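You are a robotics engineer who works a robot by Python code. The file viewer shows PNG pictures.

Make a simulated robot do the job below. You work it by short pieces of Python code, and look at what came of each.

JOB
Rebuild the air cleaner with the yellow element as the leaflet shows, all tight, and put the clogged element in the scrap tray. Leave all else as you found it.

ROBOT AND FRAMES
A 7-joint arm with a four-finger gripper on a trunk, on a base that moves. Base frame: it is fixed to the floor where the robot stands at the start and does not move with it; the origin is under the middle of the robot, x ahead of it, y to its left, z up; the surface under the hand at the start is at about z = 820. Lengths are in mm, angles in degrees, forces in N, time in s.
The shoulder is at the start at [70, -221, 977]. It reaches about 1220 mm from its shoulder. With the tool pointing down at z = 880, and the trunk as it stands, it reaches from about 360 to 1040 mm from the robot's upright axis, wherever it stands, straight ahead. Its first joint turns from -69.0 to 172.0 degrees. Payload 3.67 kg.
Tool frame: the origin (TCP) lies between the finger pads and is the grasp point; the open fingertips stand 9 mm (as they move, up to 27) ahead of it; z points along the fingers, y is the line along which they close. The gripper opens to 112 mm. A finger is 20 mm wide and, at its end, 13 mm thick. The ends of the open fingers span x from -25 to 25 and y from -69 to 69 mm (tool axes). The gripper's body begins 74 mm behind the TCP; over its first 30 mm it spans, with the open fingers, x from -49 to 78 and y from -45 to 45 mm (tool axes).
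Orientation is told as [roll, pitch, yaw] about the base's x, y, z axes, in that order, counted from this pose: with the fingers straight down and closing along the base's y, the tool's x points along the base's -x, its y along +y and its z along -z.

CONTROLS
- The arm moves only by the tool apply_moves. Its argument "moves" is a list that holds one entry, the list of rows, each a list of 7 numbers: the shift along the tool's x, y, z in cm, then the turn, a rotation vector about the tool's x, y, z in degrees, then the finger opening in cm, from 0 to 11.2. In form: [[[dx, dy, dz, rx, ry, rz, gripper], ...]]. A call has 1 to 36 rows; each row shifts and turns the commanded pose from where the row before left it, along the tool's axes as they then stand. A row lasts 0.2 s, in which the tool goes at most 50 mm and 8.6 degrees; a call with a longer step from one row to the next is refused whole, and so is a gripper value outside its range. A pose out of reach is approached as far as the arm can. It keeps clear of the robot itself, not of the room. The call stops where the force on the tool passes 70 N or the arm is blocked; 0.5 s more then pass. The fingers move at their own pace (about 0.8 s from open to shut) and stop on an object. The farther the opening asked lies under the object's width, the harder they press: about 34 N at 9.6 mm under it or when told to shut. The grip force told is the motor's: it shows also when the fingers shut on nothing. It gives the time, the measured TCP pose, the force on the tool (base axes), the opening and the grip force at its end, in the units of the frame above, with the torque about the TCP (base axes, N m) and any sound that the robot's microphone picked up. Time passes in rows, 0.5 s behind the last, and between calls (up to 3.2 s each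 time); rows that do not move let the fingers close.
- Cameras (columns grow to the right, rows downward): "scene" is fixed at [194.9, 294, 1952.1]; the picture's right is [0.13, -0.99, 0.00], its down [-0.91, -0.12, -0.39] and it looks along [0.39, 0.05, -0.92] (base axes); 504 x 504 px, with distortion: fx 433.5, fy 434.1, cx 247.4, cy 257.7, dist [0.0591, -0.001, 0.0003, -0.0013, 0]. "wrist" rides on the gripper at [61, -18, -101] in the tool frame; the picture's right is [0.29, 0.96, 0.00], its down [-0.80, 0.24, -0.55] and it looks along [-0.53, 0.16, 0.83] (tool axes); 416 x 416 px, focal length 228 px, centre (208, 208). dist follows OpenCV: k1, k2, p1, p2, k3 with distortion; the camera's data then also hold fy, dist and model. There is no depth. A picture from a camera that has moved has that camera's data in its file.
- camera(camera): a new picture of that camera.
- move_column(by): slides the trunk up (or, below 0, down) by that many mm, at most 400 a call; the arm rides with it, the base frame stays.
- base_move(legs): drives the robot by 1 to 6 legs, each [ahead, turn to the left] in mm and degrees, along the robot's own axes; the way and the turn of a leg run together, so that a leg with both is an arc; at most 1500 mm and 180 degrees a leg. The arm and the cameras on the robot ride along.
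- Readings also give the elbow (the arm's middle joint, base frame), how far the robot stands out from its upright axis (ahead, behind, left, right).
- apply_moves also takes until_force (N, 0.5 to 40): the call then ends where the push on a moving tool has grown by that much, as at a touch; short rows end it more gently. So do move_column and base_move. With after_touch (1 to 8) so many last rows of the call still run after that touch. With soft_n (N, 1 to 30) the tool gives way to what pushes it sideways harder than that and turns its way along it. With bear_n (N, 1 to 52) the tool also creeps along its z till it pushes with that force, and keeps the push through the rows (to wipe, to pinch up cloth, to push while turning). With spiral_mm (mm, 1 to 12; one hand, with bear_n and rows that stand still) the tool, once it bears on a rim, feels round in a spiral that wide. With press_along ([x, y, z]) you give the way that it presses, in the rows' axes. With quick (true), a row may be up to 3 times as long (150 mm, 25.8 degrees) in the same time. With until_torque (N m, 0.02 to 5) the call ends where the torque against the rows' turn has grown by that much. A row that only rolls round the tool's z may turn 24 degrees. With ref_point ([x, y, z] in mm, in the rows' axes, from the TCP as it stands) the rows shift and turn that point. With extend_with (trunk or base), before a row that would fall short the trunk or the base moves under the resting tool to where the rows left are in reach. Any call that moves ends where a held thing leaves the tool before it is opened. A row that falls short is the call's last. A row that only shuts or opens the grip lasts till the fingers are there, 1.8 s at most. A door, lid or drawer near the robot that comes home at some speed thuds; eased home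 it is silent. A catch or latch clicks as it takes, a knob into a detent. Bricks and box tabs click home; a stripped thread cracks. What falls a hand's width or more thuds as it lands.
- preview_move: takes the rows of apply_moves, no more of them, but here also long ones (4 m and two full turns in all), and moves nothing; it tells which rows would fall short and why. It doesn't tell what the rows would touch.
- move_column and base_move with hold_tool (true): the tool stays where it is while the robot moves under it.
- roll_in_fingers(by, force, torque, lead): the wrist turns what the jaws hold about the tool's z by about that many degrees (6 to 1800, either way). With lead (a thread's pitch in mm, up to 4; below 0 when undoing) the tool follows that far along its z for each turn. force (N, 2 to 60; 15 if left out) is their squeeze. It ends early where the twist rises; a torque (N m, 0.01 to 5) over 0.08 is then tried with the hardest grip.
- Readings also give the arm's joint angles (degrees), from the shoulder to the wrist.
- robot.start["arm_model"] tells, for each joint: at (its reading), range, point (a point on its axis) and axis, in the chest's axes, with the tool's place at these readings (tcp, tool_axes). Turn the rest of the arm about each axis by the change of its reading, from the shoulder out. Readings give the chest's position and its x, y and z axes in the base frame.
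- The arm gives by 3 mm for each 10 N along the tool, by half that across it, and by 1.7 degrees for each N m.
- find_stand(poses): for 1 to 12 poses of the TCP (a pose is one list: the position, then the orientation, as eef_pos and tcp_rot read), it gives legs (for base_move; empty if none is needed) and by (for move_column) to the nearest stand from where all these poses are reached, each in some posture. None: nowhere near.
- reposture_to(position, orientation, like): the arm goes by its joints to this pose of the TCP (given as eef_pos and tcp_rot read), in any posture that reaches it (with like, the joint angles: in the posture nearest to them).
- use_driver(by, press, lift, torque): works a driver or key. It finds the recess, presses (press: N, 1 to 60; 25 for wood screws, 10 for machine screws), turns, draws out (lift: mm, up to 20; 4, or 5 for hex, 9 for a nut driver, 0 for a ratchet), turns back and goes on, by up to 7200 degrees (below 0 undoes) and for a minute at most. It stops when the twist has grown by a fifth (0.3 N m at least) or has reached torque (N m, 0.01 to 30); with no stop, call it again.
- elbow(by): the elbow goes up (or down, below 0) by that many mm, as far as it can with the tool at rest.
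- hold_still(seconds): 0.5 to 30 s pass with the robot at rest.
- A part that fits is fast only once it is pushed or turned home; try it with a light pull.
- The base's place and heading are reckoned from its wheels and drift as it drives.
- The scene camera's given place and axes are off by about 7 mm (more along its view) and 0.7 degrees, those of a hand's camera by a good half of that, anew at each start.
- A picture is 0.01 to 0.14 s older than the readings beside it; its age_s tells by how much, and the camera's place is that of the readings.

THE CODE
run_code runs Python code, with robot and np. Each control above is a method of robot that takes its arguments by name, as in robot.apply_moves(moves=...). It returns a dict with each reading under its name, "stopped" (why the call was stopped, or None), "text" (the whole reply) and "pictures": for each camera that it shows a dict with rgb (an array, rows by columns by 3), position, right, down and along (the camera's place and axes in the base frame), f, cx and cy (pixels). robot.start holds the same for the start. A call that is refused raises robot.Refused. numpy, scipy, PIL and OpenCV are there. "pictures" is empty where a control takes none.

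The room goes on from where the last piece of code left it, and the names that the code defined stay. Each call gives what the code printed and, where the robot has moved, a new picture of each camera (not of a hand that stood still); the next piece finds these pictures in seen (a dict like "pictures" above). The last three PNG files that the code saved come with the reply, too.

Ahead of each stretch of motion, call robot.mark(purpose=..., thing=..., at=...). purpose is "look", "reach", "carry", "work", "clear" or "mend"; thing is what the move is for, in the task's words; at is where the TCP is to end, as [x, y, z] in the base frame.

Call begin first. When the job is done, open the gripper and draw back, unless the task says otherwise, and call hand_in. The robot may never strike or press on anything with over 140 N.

Request:
begin()

```text
The code runs in /workdir/runs/start0.
time: 0.0
eef_pos: [734.1, -117.5, 1018.2]
tcp_rot: [0.0, 0.1, -0.1]
wrist_force: [-0.6, -0.6, -0.3]
ft_torque: [-0.01, 0.0, 0.01]
opening: 112.0
grasp_force: 0.1
joint angles: [157.3, -2.7, 8.9, 96.4, -1.0, -60.8, 9.7]
elbow: [300.3, -188.8, 1440.8]
trunk travel left (down, up): [-425.0, 415.0]
robot x, y, heading: [-0.3, -2.5, -0.3]
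stands out: [792.0, 280.0, 300.0, 300.0]
chest position: [-0.6, -0.0, 977.7]
chest axes: [[1.0, 0.0, -0.0002], [0.0, 1.0, 0.0002], [0.0002, -0.0002, 1.0]]
at 0 s; pictures: scene, wrist
```

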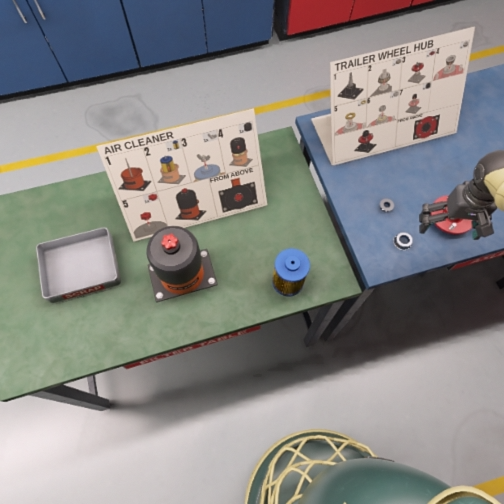

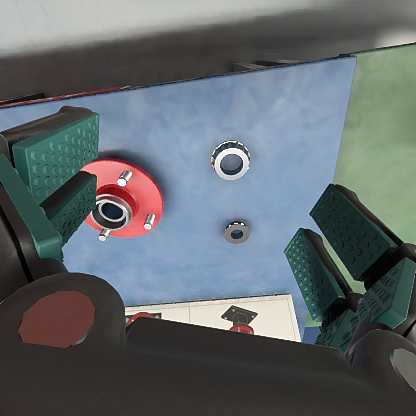

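```python
from PIL import Image
import cv2
print(robot.start.keys())
print(robot.start['arm_model'])
for k,v in robot.start['pictures'].items():
    print(k,{a:b for a,b in v.items() if a!='rgb'}, v['rgb'].shape)
ims=[robot.camera(camera='scene')['pictures']['scene']['rgb'].astype(float) for i in range(8)]
avg=np.mean(ims,0)
def crop(im,x0,y0,x1,y1,s,name):
    c=np.clip(im[y0:y1,x0:x1],0,255).astype(np.uint8)
    c=cv2.resize(c,None,fx=s,fy=s,interpolation=cv2.INTER_CUBIC)
    Image.fromarray(c).save(name)
crop(avg,90,100,280,250,6,'leaf.png')
crop(avg,130,210,330,320,6,'parts.png')
crop(avg,0,0,504,504,2,'all.png')
```

```text
dict_keys(['stopped', 'text', 'time', 'eef_pos', 'tcp_rot', 'wrist_force', 'ft_torque', 'opening', 'grasp_force', 'joint angles', 'elbow', 'trunk travel left (down, up)', 'robot x, y, heading', 'stands out', 'chest position', 'chest axes', 'pictures', 'arm_model'])
{'at': [157.33, -2.74, 8.89, 96.36, -1.02, -60.83, 9.75], 'range': [[-66.0, 170.0], [-23.0, 147.0], [-147.0, 147.0], [2.0, 144.0], [-164.0, 164.0], [-115.0, 115.0], [-172.0, 172.0]], 'point': [[69.8, -136.0, 0.1], [69.8, -221.3, 0.1], [129.9, -213.8, 143.9], [303.2, -190.7, 465.3], [453.0, -165.6, 422.4], [733.9, -117.3, 263.4], [734.0, -117.3, 208.4]], 'axis': [[0.0, -1.0, 0.0002], [0.9228, -0.0001, -0.3852], [0.3848, 0.048, 0.9217], [-0.1608, 0.9869, 0.0157], [0.8607, 0.148, -0.4872], [0.1693, -0.9856, -0.0001], [0.0001, 0.0002, -1.0]], 'slides': [False, False, False, False, False, False, False], 'tcp': [734.0, -117.2, 41.9], 'tool_axes': [[-1.0, -0.0001, -0.0001], [-0.0001, 1.0, 0.0002], [0.0001, 0.0002, -1.0]]}
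scene {'position': array([ 194.9,  294. , 1952.1]), 'right': array([ 0.1284, -0.9917,  0.    ]), 'down': array([-0.9126, -0.1181, -0.3915]), 'along': array([ 0.3882,  0.0503, -0.9202]), 'f': 433.5, 'cx': 247.4, 'cy': 257.7, 'fy': 434.1, 'dist': array([ 0.0591, -0.001 ,  0.0003, -0.0013,  0.    ]), 'model': 'radial', 'age_s': 0.035} (504, 504, 3)
wrist {'position': array([ 671.9, -135.2, 1119.9]), 'right': array([-2.877e-01,  9.577e-01, -2.000e-04]), 'down': array([0.798 , 0.2398, 0.5528]), 'along': array([ 0.5294,  0.159 , -0.8333]), 'f': 228.3, 'cx': 208.0, 'cy': 208.0, 'age_s': 0.034} (416, 416, 3)
at 0 s; pictures: leaf.png, parts.png, all.png
```

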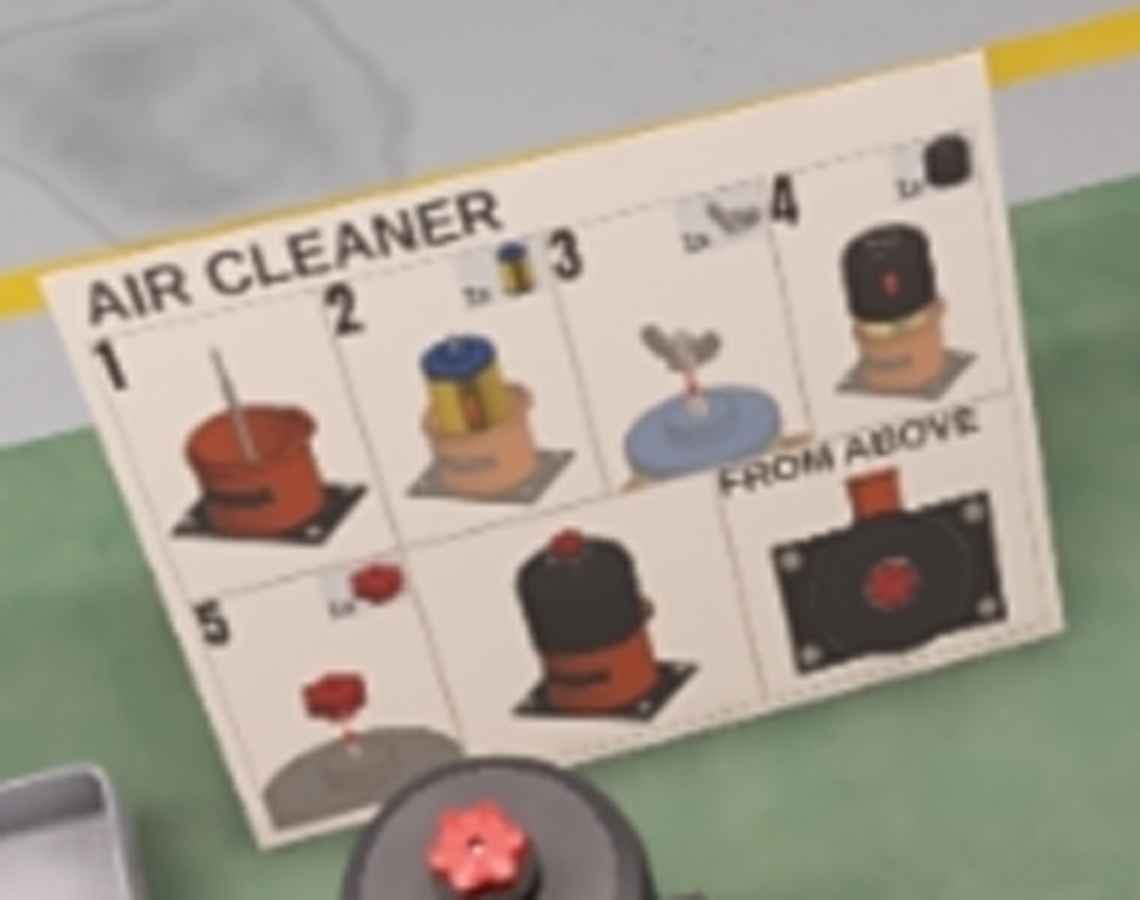

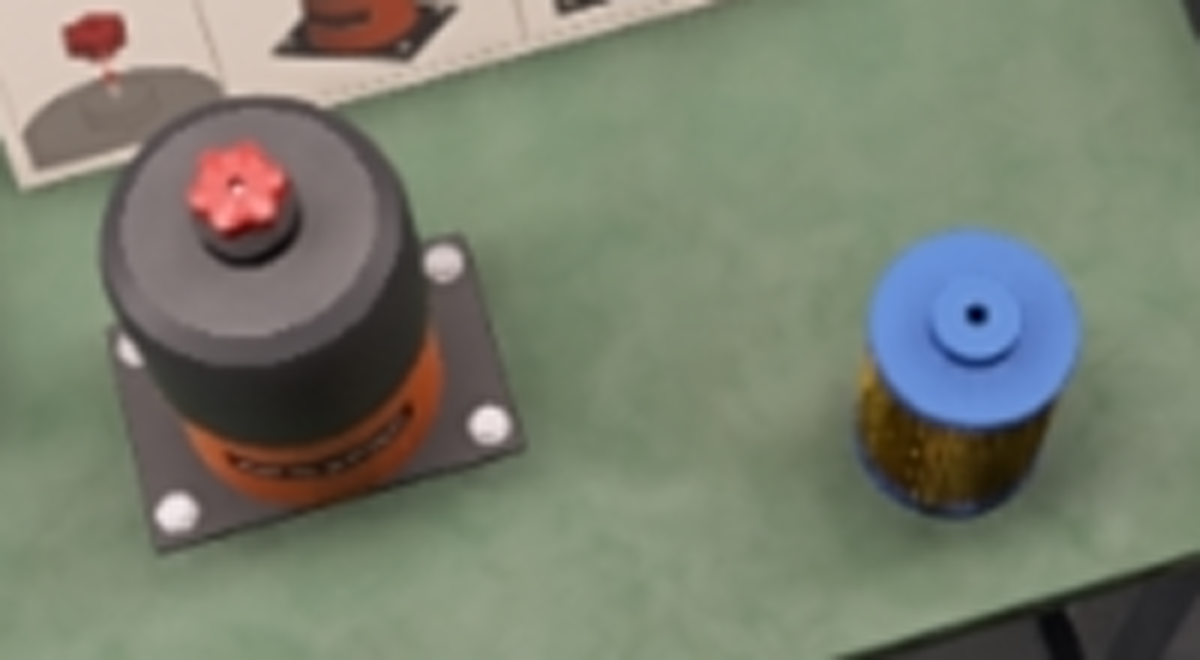

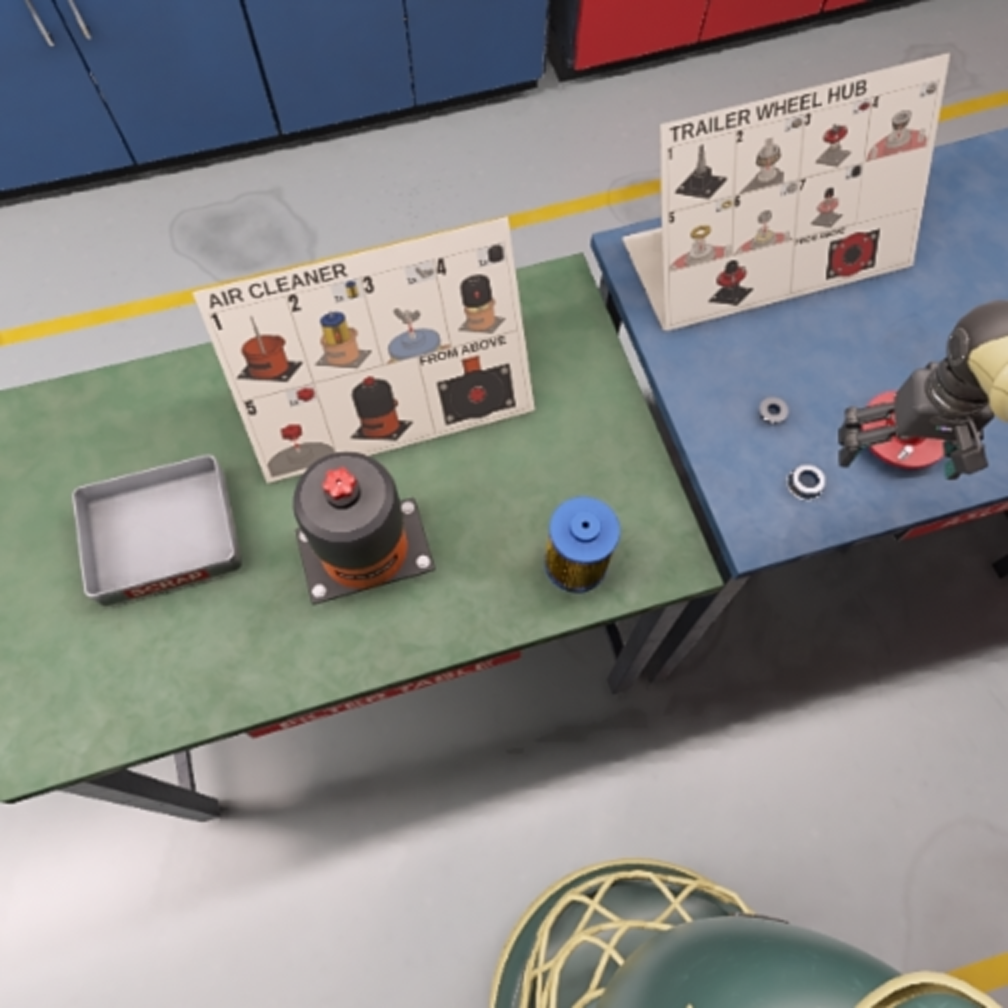

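```python
from scipy.spatial.transform import Rotation as Rot
SC=robot.start['pictures']['scene']
def ray(cam,u,v):
    if 'dist' in cam:
        K=np.array([[cam['f'],0,cam['cx']],[0,cam['fy'],cam['cy']],[0,0,1]])
        x,y=cv2.undistortPoints(np.array([[[u,v]]],float),K,np.array(cam['dist']))[0,0]
    else:
        x=(u-cam['cx'])/cam['f']; y=(v-cam['cy'])/cam['f']
    d=np.array(cam['along'])+x*np.array(cam['right'])+y*np.array(cam['down'])
    return np.array(cam['position'],float), d/np.linalg.norm(d)
def onz(cam,u,v,z):
    o,d=ray(cam,u,v); return o+d*(z-o[2])/d[2]
def proj(cam,P):
    P=np.atleast_2d(P)-np.array(cam['position'])
    x=P@cam['right']/(P@cam['along']); y=P@cam['down']/(P@cam['along'])
    if 'dist' in cam:
        k1,k2,p1,p2,k3=cam['dist']; r2=x*x+y*y; s=1+k1*r2+k2*r2*r2
        x,y=x*s+2*p1*x*y+p2*(r2+2*x*x), y*s+p1*(r2+2*y*y)+2*p2*x*y
    return np.stack([cam['cx']+cam['f']*x, cam['cy']+cam.get('fy',cam['f'])*y],-1)
np.set_printoptions(precision=1,suppress=True)
def pc(x,y): return (130+(x+.5)/6-.5,210+(y+.5)/6-.5)
for n,p in dict(plFL=(160,552),plFR=(525,448),plBR=(463,234),plBL=(108,330),elbottomfront=(953,518)).items():
    print(n,onz(SC,*pc(*p),820))
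for n,p in dict(tFR=(722,586),tBR=(584,254),tFL=(5,800),trayFL=(100,604),trayFR=(240,566),leafL=(268,482),leafR=(535,410),blueFL=(735,575),blueBL=(592,236),leaf2L=(668,330),leaf2R=(913,264),nut1=(774,410),nut2=(806,484)).items():
    print(n,onz(SC,p[0]/2-.25,p[1]/2-.25,820))
for z in (940,960,980,1000,1020,1040,1060):
    print(z,'knob',onz(SC,*pc(238,186),z),'el',onz(SC,*pc(977,314),z), 'eld',np.linalg.norm(onz(SC,*pc(868,328),z)-onz(SC,*pc(1081,328),z)),'cover',np.linalg.norm(onz(SC,*pc(102,250),z)-onz(SC,*pc(418,250),z)),'knob',np.linalg.norm(onz(SC,*pc(190,190),z)-onz(SC,*pc(290,190),z)))
for z in (850,860,870):
    print([onz(SC,p[0]/2,p[1]/2,z) for p in [(72,488),(216,455),(240,558),(88,598)]])
for z in (1000,1050,1100):
    print('leaf top',[onz(SC,p[0]/2,p[1]/2,z) for p in [(194,292),(508,217),(661,122),(949,55)]])
```

```text
plFL [512.7 584.3 820. ]
plFR [582.8 428.7 820. ]
plBR [685.6 474.9 820. ]
plBL [615.7 631.1 820. ]
elbottomfront [574.5 230.1 820. ]
tFR [609.2  35.1 820. ]
tBR [1147.   272.4  820. ]
tFL [223.4 899.6 820. ]
trayFL [477.2 865.4 820. ]
trayFR [553.2 694.7 820. ]
leafL [683.  686.3 820. ]
leafR [850.6 319.  820. ]
blueFL [627.4  17.9 820. ]
blueBL [1184.7  262.8  820. ]
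leaf2L [1017.9  129.9  820. ]
leaf2R [1188.7 -247.   820. ]
nut1 [895.3 -33.4 820. ]
nut2 [778.9 -79.2 820. ]
940 knob [643.5 554.9 940. ] el [625.  235.1 940. ] eld 89.3880940039242 cover 133.56661579531757 knob 42.668928185249456
960 knob [634.6 549.8 960. ] el [616.5 236.2 960. ] eld 87.6217054256429 cover 130.92722016651965 knob 41.825752052747816
980 knob [625.7 544.6 980. ] el [608.  237.4 980. ] eld 85.85531684736162 cover 128.2878245377217 knob 40.9825759202462
1000 knob [ 616.9  539.4 1000. ] el [ 599.5  238.6 1000. ] eld 84.08892826908028 cover 125.64842890892393 knob 40.13939978774444
1020 knob [ 608.   534.3 1020. ] el [ 591.   239.7 1020. ] eld 82.32253969079903 cover 123.00903328012598 knob 39.29622365524267
1040 knob [ 599.2  529.1 1040. ] el [ 582.5  240.9 1040. ] eld 80.55615111251775 cover 120.36963765132806 knob 38.453047522740924
1060 knob [ 590.3  524.  1060. ] el [ 574.   242.1 1060. ] eld 78.78976253423649 cover 117.73024202253025 knob 37.609871390239114
[array([625.8, 937.6, 850. ]), array([701.2, 756.7, 850. ]), array([554.2, 686.1, 850. ]), array([475.1, 867.2, 850. ])]
[array([621.9, 931.7, 860. ]), array([696.6, 752.5, 860. ]), array([550.9, 682.5, 860. ]), array([472.6, 862. , 860. ])]
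[array([617.9, 925.9, 870. ]), array([692. , 748.3, 870. ]), array([547.7, 679. , 870. ]), array([470. , 856.8, 870. ])]
leaf top [array([ 863.7,  781.6, 1000. ]), array([1044.4,  385.4, 1000. ]), array([1243.7,  185.6, 1000. ]), array([1419.5, -228.6, 1000. ])]
leaf top [array([ 828.6,  756. , 1050. ]), array([ 999.8,  380.6, 1050. ]), array([1188.6,  191.3, 1050. ]), array([1355.2, -201.1, 1050. ])]
leaf top [array([ 793.4,  730.4, 1100. ]), array([ 955.2,  375.8, 1100. ]), array([1133.6,  197. , 1100. ]), array([1290.9, -173.7, 1100. ])]
at 0 s; pictures: none, as the robot has not moved
```

```python
scene0=avg.copy()
poses=[[599,530,1030,0,0,45],[599,530,1220,0,0,45],[615,236,955,0,0,45],[586,800,960,0,0,45],[586,800,1060,0,0,45],[450,600,830,0,0,45],[700,380,940,0,0,45]]
r=robot.find_stand(poses=poses); print(r['text'])
def circ(c,r,z,n=72):
    a=np.linspace(0,2*np.pi,n); return np.stack([c[0]+r*np.cos(a),c[1]+r*np.sin(a),np.full(n,z)],1)
def overlay(cam,curves,box,s,name,im=None,gamma=1.0):
    im=cam['rgb'] if im is None else im
    x0,y0,x1,y1=box
    c=(255*(np.clip(im[y0:y1,x0:x1],0,255)/255.)**gamma).astype(np.uint8)
    c=cv2.resize(c,None,fx=s,fy=s,interpolation=cv2.INTER_CUBIC)
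    for P in curves:
        q=(proj(cam,P)-[x0,y0]+.5)*s-.5
        for p in q: cv2.circle(c,(int(round(p[0])),int(round(p[1]))),1,(0,255,255),-1)
    Image.fromarray(c).save(name)
C=(599.2,529.8);E=(616.5,236.2)
overlay(SC,[circ(C,19.5,1040),circ(C,20,1005),circ(C,52,1005),circ(C,64,992),circ(C,64,905),circ(C,60,826),circ(E,18,960),circ(E,44,948),circ(E,44,820)],(130,210,330,320),6,'ov.png',gamma=.7)
```

```text
legs: [[0.0, 80.5], [456.2, 0.0], [0.0, -80.5]]
by: 0.0
at 0 s; pictures: scene, wrist, ov.png
```

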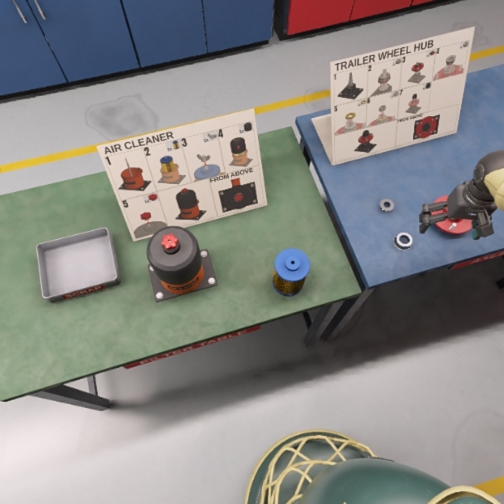

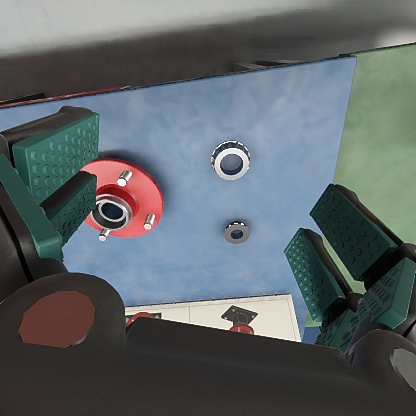

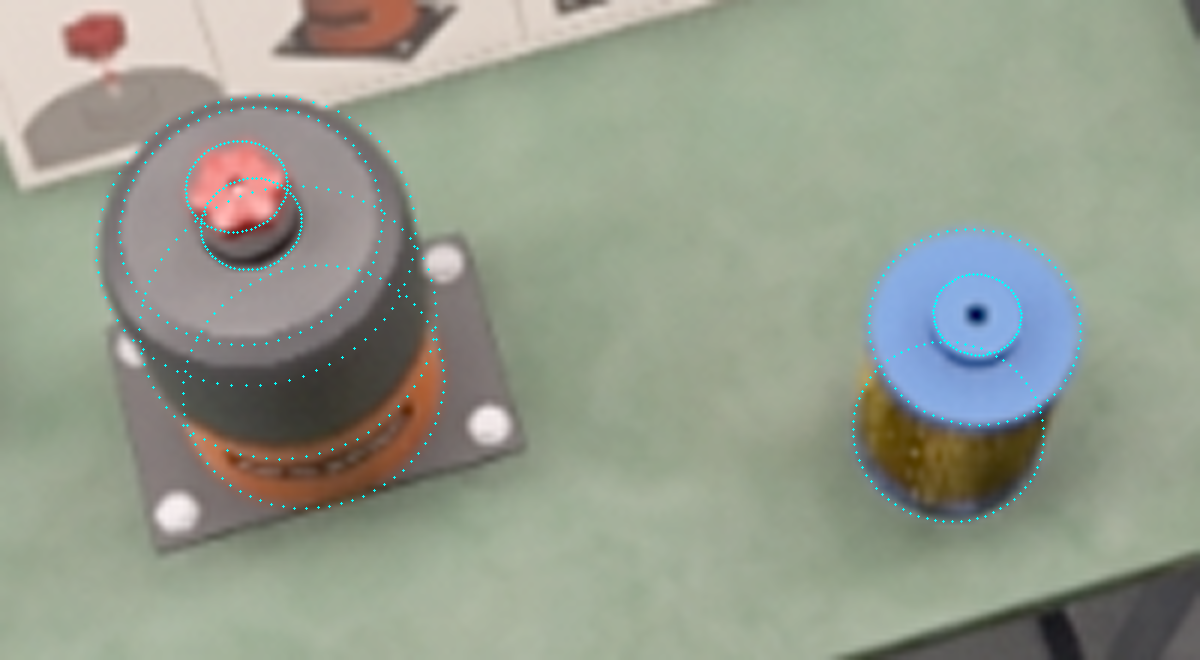

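```python
robot.mark(purpose='reach',thing='red knob of the air cleaner',at=[596,531,1198])
r=robot.move_column(by=180); print(r['text'])
r=robot.base_move(legs=[[70,52]]); print(r['text'])
```

```text
time: 2.8
eef_pos: [735.0, -117.8, 1198.0]
tcp_rot: [0.1, 0.1, -0.1]
wrist_force: [0.0, -0.4, 1.1]
ft_torque: [0.0, -0.01, 0.02]
opening: 112.0
grasp_force: 0.1
joint angles: [157.3, -2.8, 8.8, 96.4, -1.0, -60.8, 9.7]
elbow: [303.8, -190.5, 1620.7]
trunk travel left (down, up): [-605.0, 235.0]
robot x, y, heading: [-0.3, -2.5, -0.3]
stands out: [792.0, 280.0, 300.0, 300.0]
chest position: [0.2, -0.6, 1158.1]
chest axes: [[1.0, 0.0, -0.0002], [0.0, 1.0, 0.0003], [0.0002, -0.0003, 1.0]]
time: 5.7
eef_pos: [597.3, 543.8, 1198.4]
tcp_rot: [0.1, -0.1, 53.0]
wrist_force: [-0.2, -0.7, 0.1]
ft_torque: [0.0, -0.01, 0.0]
opening: 112.0
grasp_force: 0.1
joint angles: [157.3, -2.8, 8.8, 96.4, -0.9, -60.8, 9.7]
elbow: [395.9, 159.6, 1622.8]
trunk travel left (down, up): [-605.0, 235.0]
robot x, y, heading: [61.5, 29.9, 52.9]
stands out: [791.0, 280.0, 300.0, 300.0]
chest position: [61.4, 30.6, 1157.1]
chest axes: [[0.6029, 0.7978, 0.0001], [-0.7978, 0.6029, 0.0005], [0.0003, -0.0004, 1.0]]
at 6 s; pictures: scene, wrist
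```

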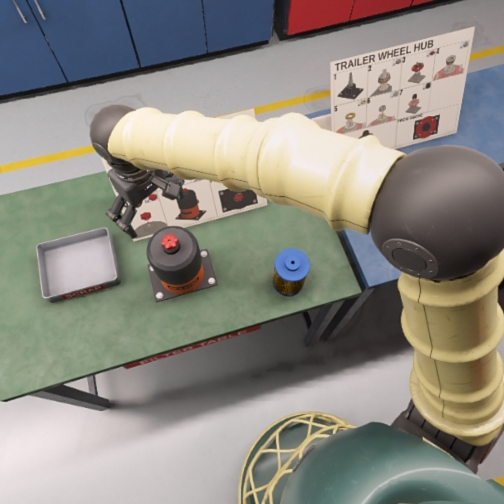

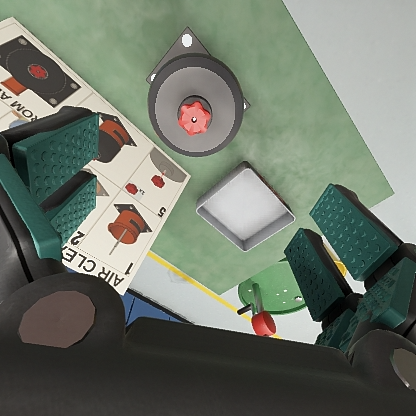

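```python
R0=np.diag([-1.,1,-1])
def Rof(rpy): return Rot.from_euler('xyz',rpy,degrees=True).as_matrix()@R0
LOG=[]
last=r
def snap(tag):
    rr=robot.camera(camera='wrist'); c=dict(rr['pictures']['wrist'])
    src=rr if 'eef_pos' in rr else last
    c['p']=np.array(src['eef_pos']); c['rpy']=np.array(src['tcp_rot']); c['tag']=tag; LOG.append(c); return c
c=snap('above0')
print(robot.camera(camera='wrist').keys())
Rt=Rof(c['rpy']); print(Rt.T@(c['position']-c['p']), np.round(Rt.T@np.array([c['right'],c['down'],c['along']]).T,4).tolist())
crop(c['rgb'],135,15,265,165,7,'w.png')
print(onz(c,194.5,117.5,1040))
crop(c['rgb'][::-1,::-1],216,110,416,410,4,'w2.png')
```

```text
dict_keys(['stopped', 'text', 'taken', 'pictures'])
[  59.1  -16.8 -103.2] [[0.2847, -0.7989, -0.5299], [0.9586, 0.2373, 0.1575], [-0.0, -0.5528, 0.8333]]
[ 608.2  533.5 1040. ]
at 6 s; pictures: w.png, w2.png
```

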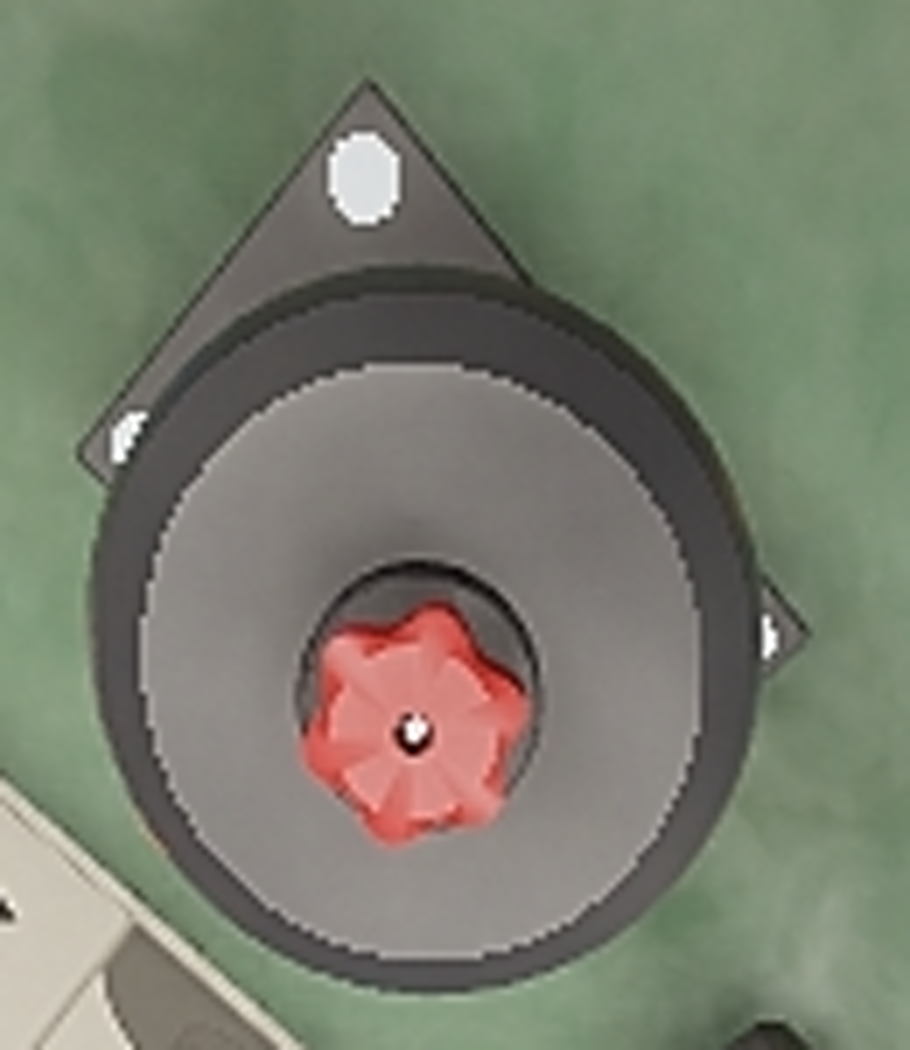

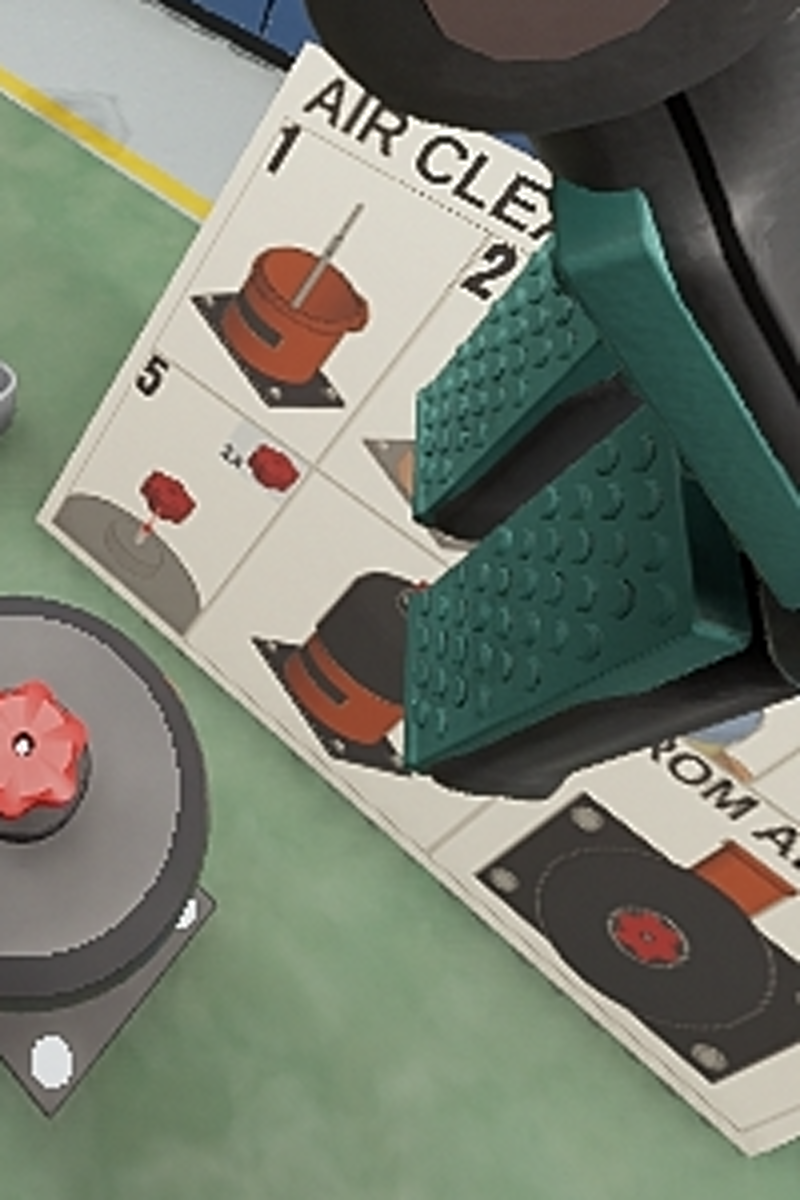

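```python
w0=robot.start['pictures']['wrist']['rgb']
def cropg(im,x0,y0,x1,y1,s,name,gamma=.7,step=10):
    c=(255*(np.clip(im[y0:y1,x0:x1],0,255)/255.)**gamma).astype(np.uint8)
    c=np.ascontiguousarray(cv2.resize(c,None,fx=s,fy=s,interpolation=cv2.INTER_CUBIC))
    for x in range((x0//step+1)*step,x1,step):
        X=int((x-x0+.5)*s); cv2.line(c,(X,0),(X,8),(255,255,0),1); cv2.putText(c,str(x),(X-12,22),0,.4,(255,255,0),1)
    for y in range((y0//step+1)*step,y1,step):
        Y=int((y-y0+.5)*s); cv2.line(c,(0,Y),(8,Y),(255,255,0),1); cv2.putText(c,str(y),(10,Y+4),0,.4,(255,255,0),1)
    Image.fromarray(c).save(name)
cropg(w0,50,100,130,220,8,'a.png'); cropg(w0,270,170,360,280,8,'b.png')
```

```text
at 6 s; pictures: a.png, b.png
```

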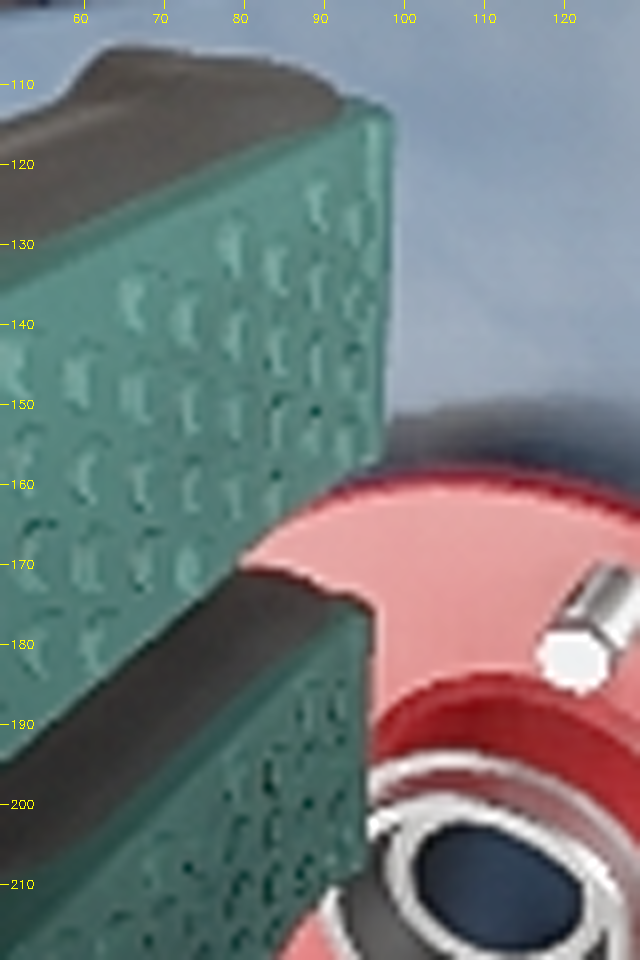

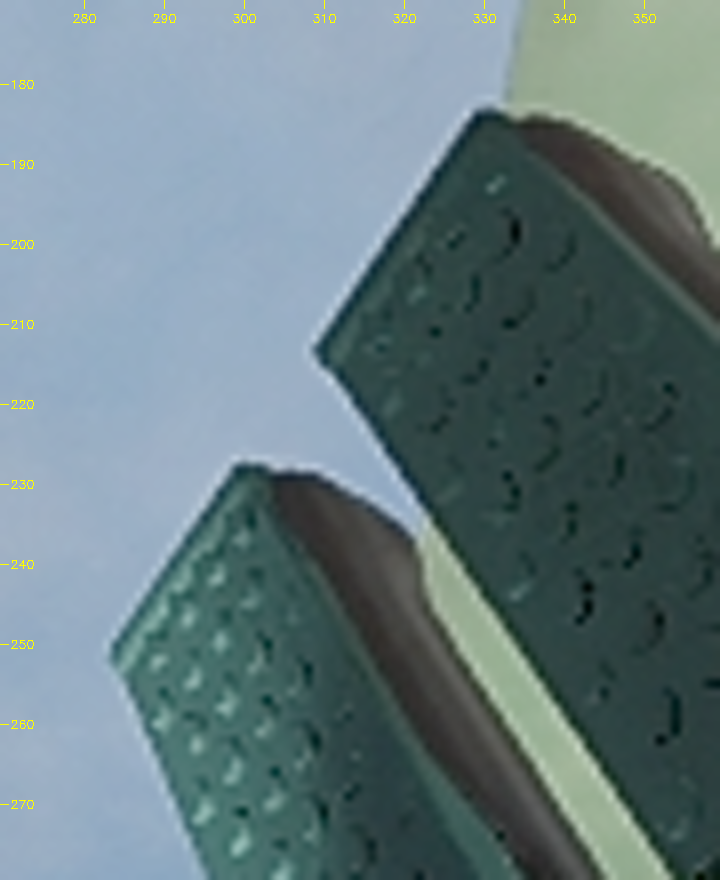

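```python
from scipy.optimize import least_squares
w=robot.start['pictures']['wrist']; Rs=Rof(robot.start['tcp_rot'])
A0=Rs.T@np.array([w['right'],w['down'],w['along']]).T
A1=Rt.T@np.array([c['right'],c['down'],c['along']]).T
CAMR=Rot.from_matrix((A0+A1)/2).as_matrix(); CAMP=np.array([61,-17.7,-101.4])
def toolcam(dp=np.zeros(3),dr=np.zeros(3)):
    A=Rot.from_rotvec(dr,degrees=True).as_matrix()@CAMR
    return dict(position=CAMP+dp,right=A[:,0],down=A[:,1],along=A[:,2],f=228.3,cx=207.5,cy=207.5)
tips=np.array([(98.8,112.8),(97.3,157),(96.3,175.3),(95.3,208),(329.3,183),(308.4,213.3),(298.8,227.2),(282.8,251.5)])
for t in tips: print(onz(toolcam(),*t,9))
def tipP(a=25,b=5,h=56,z=9): return np.array([[x,y,z] for y in(-h,h) for x in (a,b,-b,-a)])
def res(x):
    return np.r_[(proj(toolcam(x[:3],x[3:6]),tipP(*x[6:]))-tips).ravel()/.5,x[:3]/3,x[3:6]/.4,(x[6]-24.7)/.7,(x[7]-5)/1,(x[8]-56.3)/.5,(x[9]-9)/.5]
s=least_squares(res,np.r_[np.zeros(6),25,5,56,9]); print(np.round(s.x,2).tolist(),s.fun[:16])
CAL=s.x[:6].copy()
def wcam(c,cal=None,p=None,R=None):
    cal=CAL if cal is None else cal
    t=toolcam(cal[:3],cal[3:6]); R=Rof(c['rpy']) if R is None else R; p=c['p'] if p is None else p
    return dict(position=p+R@t['position'],right=R@t['right'],down=R@t['down'],along=R@t['along'],f=228.3,cx=207.5,cy=207.5,rgb=c['rgb'])
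def px(x,y,x0,y0,s): return (x0+(x+.5)/s-.5,y0+(y+.5)/s-.5)
W=wcam(c)
k=onz(W,*px(413,733,135,15,7),1040); print(k)
for p in [(438,608),(528,702),(495,818),(390,846),(303,750),(335,635)]:
    q=onz(W,*px(*p,135,15,7),1037)-k; print(q,np.hypot(*q[:2]),np.degrees(np.arctan2(q[1],q[0]))%60)
for p in [(367,80),(78,456),(809,631)]: print(onz(W,*px(*p,135,15,7),825))
```

```text
[ 26.1 -58.9   9. ]
[  4.1 -58.9   9. ]
[ -6.6 -59.1   9. ]
[-28.4 -59.1   9. ]
[24.9 62.   9. ]
[ 3.9 61.6  9. ]
[-7.1 61.4  9. ]
[-28.6  61.5   9. ]
[-2.43, -0.57, 6.76, -0.07, -0.05, -0.3, 25.34, 5.07, 56.56, 8.81] [ 0.2  1.1 -0.2 -0.6  0.3  0.1 -0.2 -0.5 -0.  -1.3 -0.3  0.6  0.5  0.2
 -0.2  0.3]
[ 609.6  534.3 1040. ]
[ -9.6 -14.5  -3. ] 17.37942690302135 56.33509945120866
[-17.7   2.4  -3. ] 17.819966731016123 52.32702108343298
[-7.  16.9 -3. ] 18.260149776814206 52.38537793790228
[10.3 15.3 -3. ] 18.3944910191807 56.10599945878515
[17.2 -2.9 -3. ] 17.476319643728115 50.43232043799552
[  6.1 -16.3  -3. ] 17.36466382907922 50.40562826574164
[593.8 438.8 825. ]
[692.8 483.2 825. ]
[527.  587.8 825. ]
at 6 s; pictures: none, as the robot has not moved
```

```python
CMD=dict(p=np.array(last['eef_pos'],float),yaw=float(last['tcp_rot'][2]),g=112.)
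def Ry(yaw): return Rof([0,0,yaw])
def rows_from(states):
    rows=[];p=CMD['p'].copy();y=CMD['yaw']
    for s in states:
        d=Ry(y).T@(np.array(s[:3])-p)
        rows.append([float(d[0]/10),float(d[1]/10),float(d[2]/10),0.,0.,float(-(s[3]-y)),float(s[4]/10)]); p=np.array(s[:3],float); y=s[3]
    return rows
def brief(r):
    print('t',r['time'],'pos',r['eef_pos'],'rot',r['tcp_rot'],'F',r['wrist_force'],'T',r['ft_torque'],'open',r['opening'],'gf',r['grasp_force'],'j',r['joint angles'],'stop',r['stopped'])
    ex={k:v for k,v in r.items() if k not in robot.start and k!='taken'}
    if ex: print('   ',ex)
    print('    cmd',np.round(CMD['p'],2).tolist(),round(CMD['yaw'],1),CMD['g'],'trunk',r['trunk travel left (down, up)'])
HIST=[]
def run(states,**kw):
    global last
    r=robot.apply_moves(moves=[rows_from(states)],**kw); last=r
    s=states[-1]
    if r['stopped']:
        y=r['tcp_rot'][2]; j=r['joint angles'][6]; y+=360*round(((62.7-j)-y)/360)
        CMD.update(p=np.array(r['eef_pos'],float),yaw=y,g=s[4])
    else: CMD.update(p=np.array(s[:3],float),yaw=s[3],g=s[4])
    HIST.append((CMD['p'].copy(),CMD['yaw'],{k:v for k,v in r.items() if k!='pictures'}))
    brief(r); return r
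def cur(): return np.r_[CMD['p'],CMD['yaw'],CMD['g']]
def plan(wps,v=40,w=8.3,blend=30,nmin=2):
    """smooth path through waypoints [x,y,z,yaw,g], rounded corners, eased ends"""
    P=[cur()]+[np.array(q,float) for q in wps]
    pts=[P[0]]
    for i in range(1,len(P)-1):
        a,b,c_=P[i-1],P[i],P[i+1]; bl=blend[i-1] if hasattr(blend,'__len__') else blend
        la=np.linalg.norm((b-a)[:3])+1e-9; lb=np.linalg.norm((c_-b)[:3])+1e-9
        s0=b+(a-b)*min(.5,bl/la); s1=b+(c_-b)*min(.5,bl/lb)
        for t in np.linspace(0,1,15): pts.append((1-t)**2*s0+2*t*(1-t)*b+t*t*s1)
    pts.append(P[-1]); pts=np.array(pts); d=np.diff(pts,axis=0)
    cost=np.r_[0,np.cumsum(np.maximum(np.linalg.norm(d[:,:3],axis=1)/v,np.abs(d[:,3])/w)+1e-9)]
    T=cost[-1]; n=nmin
    while True:
        sp=np.minimum(1,np.minimum((np.arange(n)+1)/2.5,(n-np.arange(n))/3.2))
        if sp.sum()>=T: break
        n+=1
    u=np.cumsum(sp)/sp.sum()*T
    return [np.array([np.interp(x,cost,pts[:,k]) for k in range(5)]) for x in u]
def go(wps,v=40,w=8.3,blend=30,**kw):
    st=plan(wps,v,w,blend)
    while len(st)>36:
        r=run(st[:36],**kw); st=st[36:]
        if r['stopped']: return r
    return run(st,**kw)
def snap(tag):
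    c=dict(robot.camera(camera='wrist')['pictures']['wrist'])
    c.update(p=np.array(last['eef_pos']),rpy=np.array(last['tcp_rot']),tag=tag,cp=CMD['p'].copy(),cyaw=CMD['yaw'],opening=last['opening'],scene=robot.camera(camera='scene')['pictures']['scene']['rgb']); LOG.append(c); return c
LOG[0].update(cp=CMD['p'].copy(),cyaw=CMD['yaw'],opening=112)
robot.mark(purpose='reach',thing='red knob',at=[609,534,1030])
go([[603,539,1138,-7,84]]); c1=snap('k1')
go([[609,534,1078,-67,56]]); c2=snap('k2')
Image.fromarray(c1['rgb']).resize((832,832),Image.BICUBIC).save('a.png')
Image.fromarray(c2['rgb']).resize((832,832),Image.BICUBIC).save('b.png')
```

```text
t 8.1 pos [602.9, 539.9, 1138.6] rot [0.1, 0.1, -7.1] F [-0.5, 1.4, 0.4] T [0.02, -0.02, 0.0] open 84.2 gf 0.1 j [155.1, -12.1, -0.4, 99.9, 13.6, -55.4, 57.0] stop None
    {"joints allow a turn about the tool's z of": [10.0, -290.0]}
    cmd [603.0, 539.0, 1138.0] -7.0 84.0 trunk [-605.0, 235.0]
t 10.7 pos [609.1, 534.9, 1078.3] rot [0.1, 0.0, -67.1] F [-0.4, 0.7, -0.1] T [0.01, 0.01, 0.01] open 56.2 gf 0.0 j [151.4, -11.9, -0.4, 102.5, 14.0, -49.2, 116.1] stop None
    {"joints allow a turn about the tool's z of": [10.0, -350.0]}
    cmd [609.0, 534.0, 1078.0] -67.0 56.0 trunk [-605.0, 235.0]
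at 11 s; pictures: scene, wrist, a.png, b.png
```

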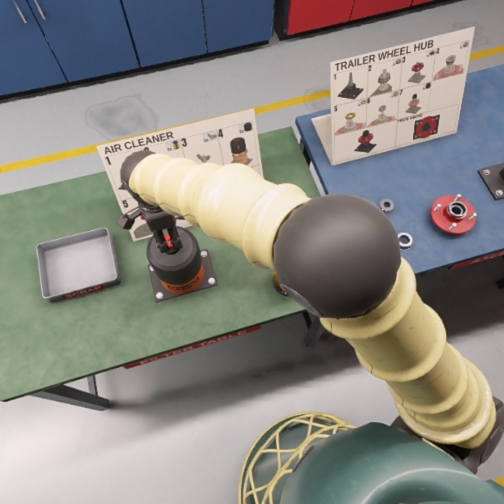

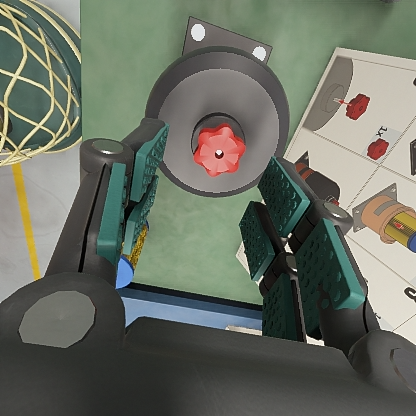

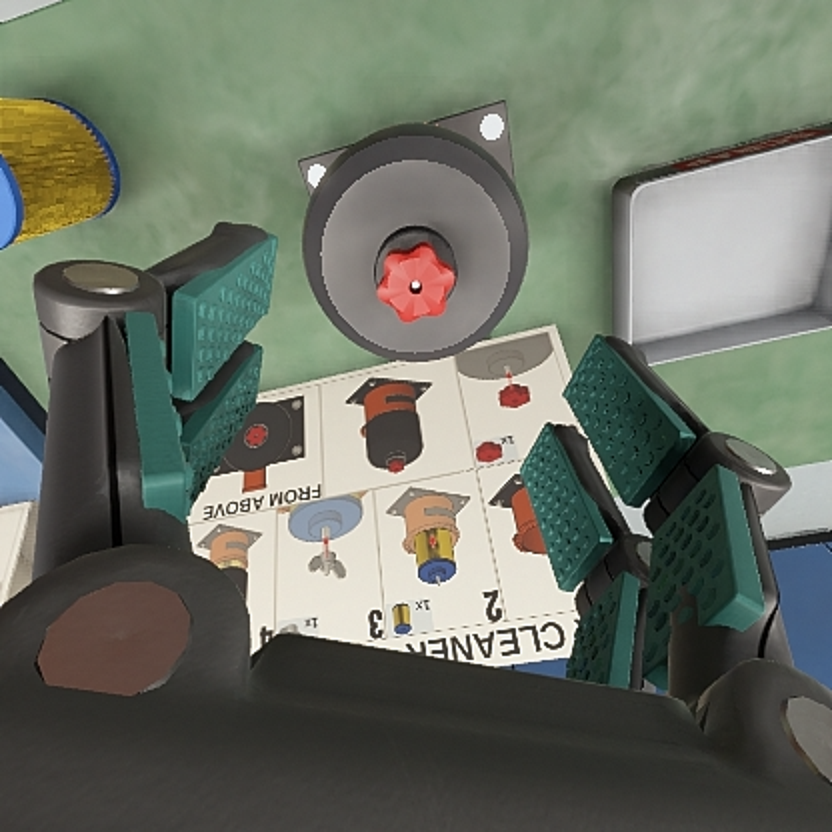

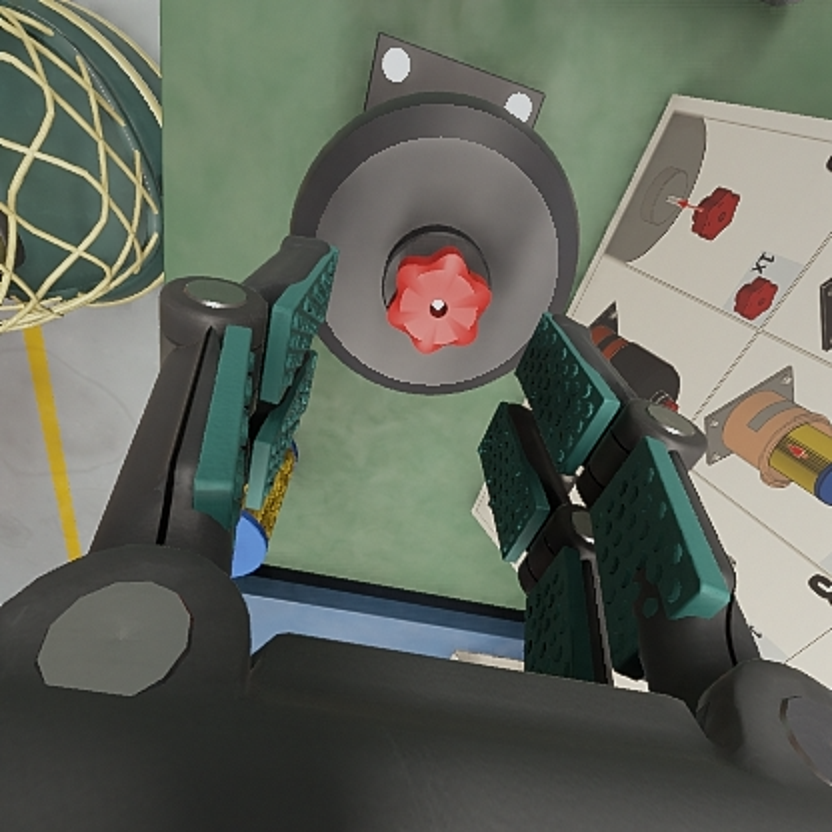

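```python
cropg(c1['rgb'],140,40,290,190,7,'a.png',gamma=.9); cropg(c2['rgb'],135,10,345,210,5,'b.png',gamma=.9); cropg(c2['rgb'],180,100,260,185,12,'c.png',gamma=1)
```

```text
at 11 s; pictures: a.png, b.png, c.png
```

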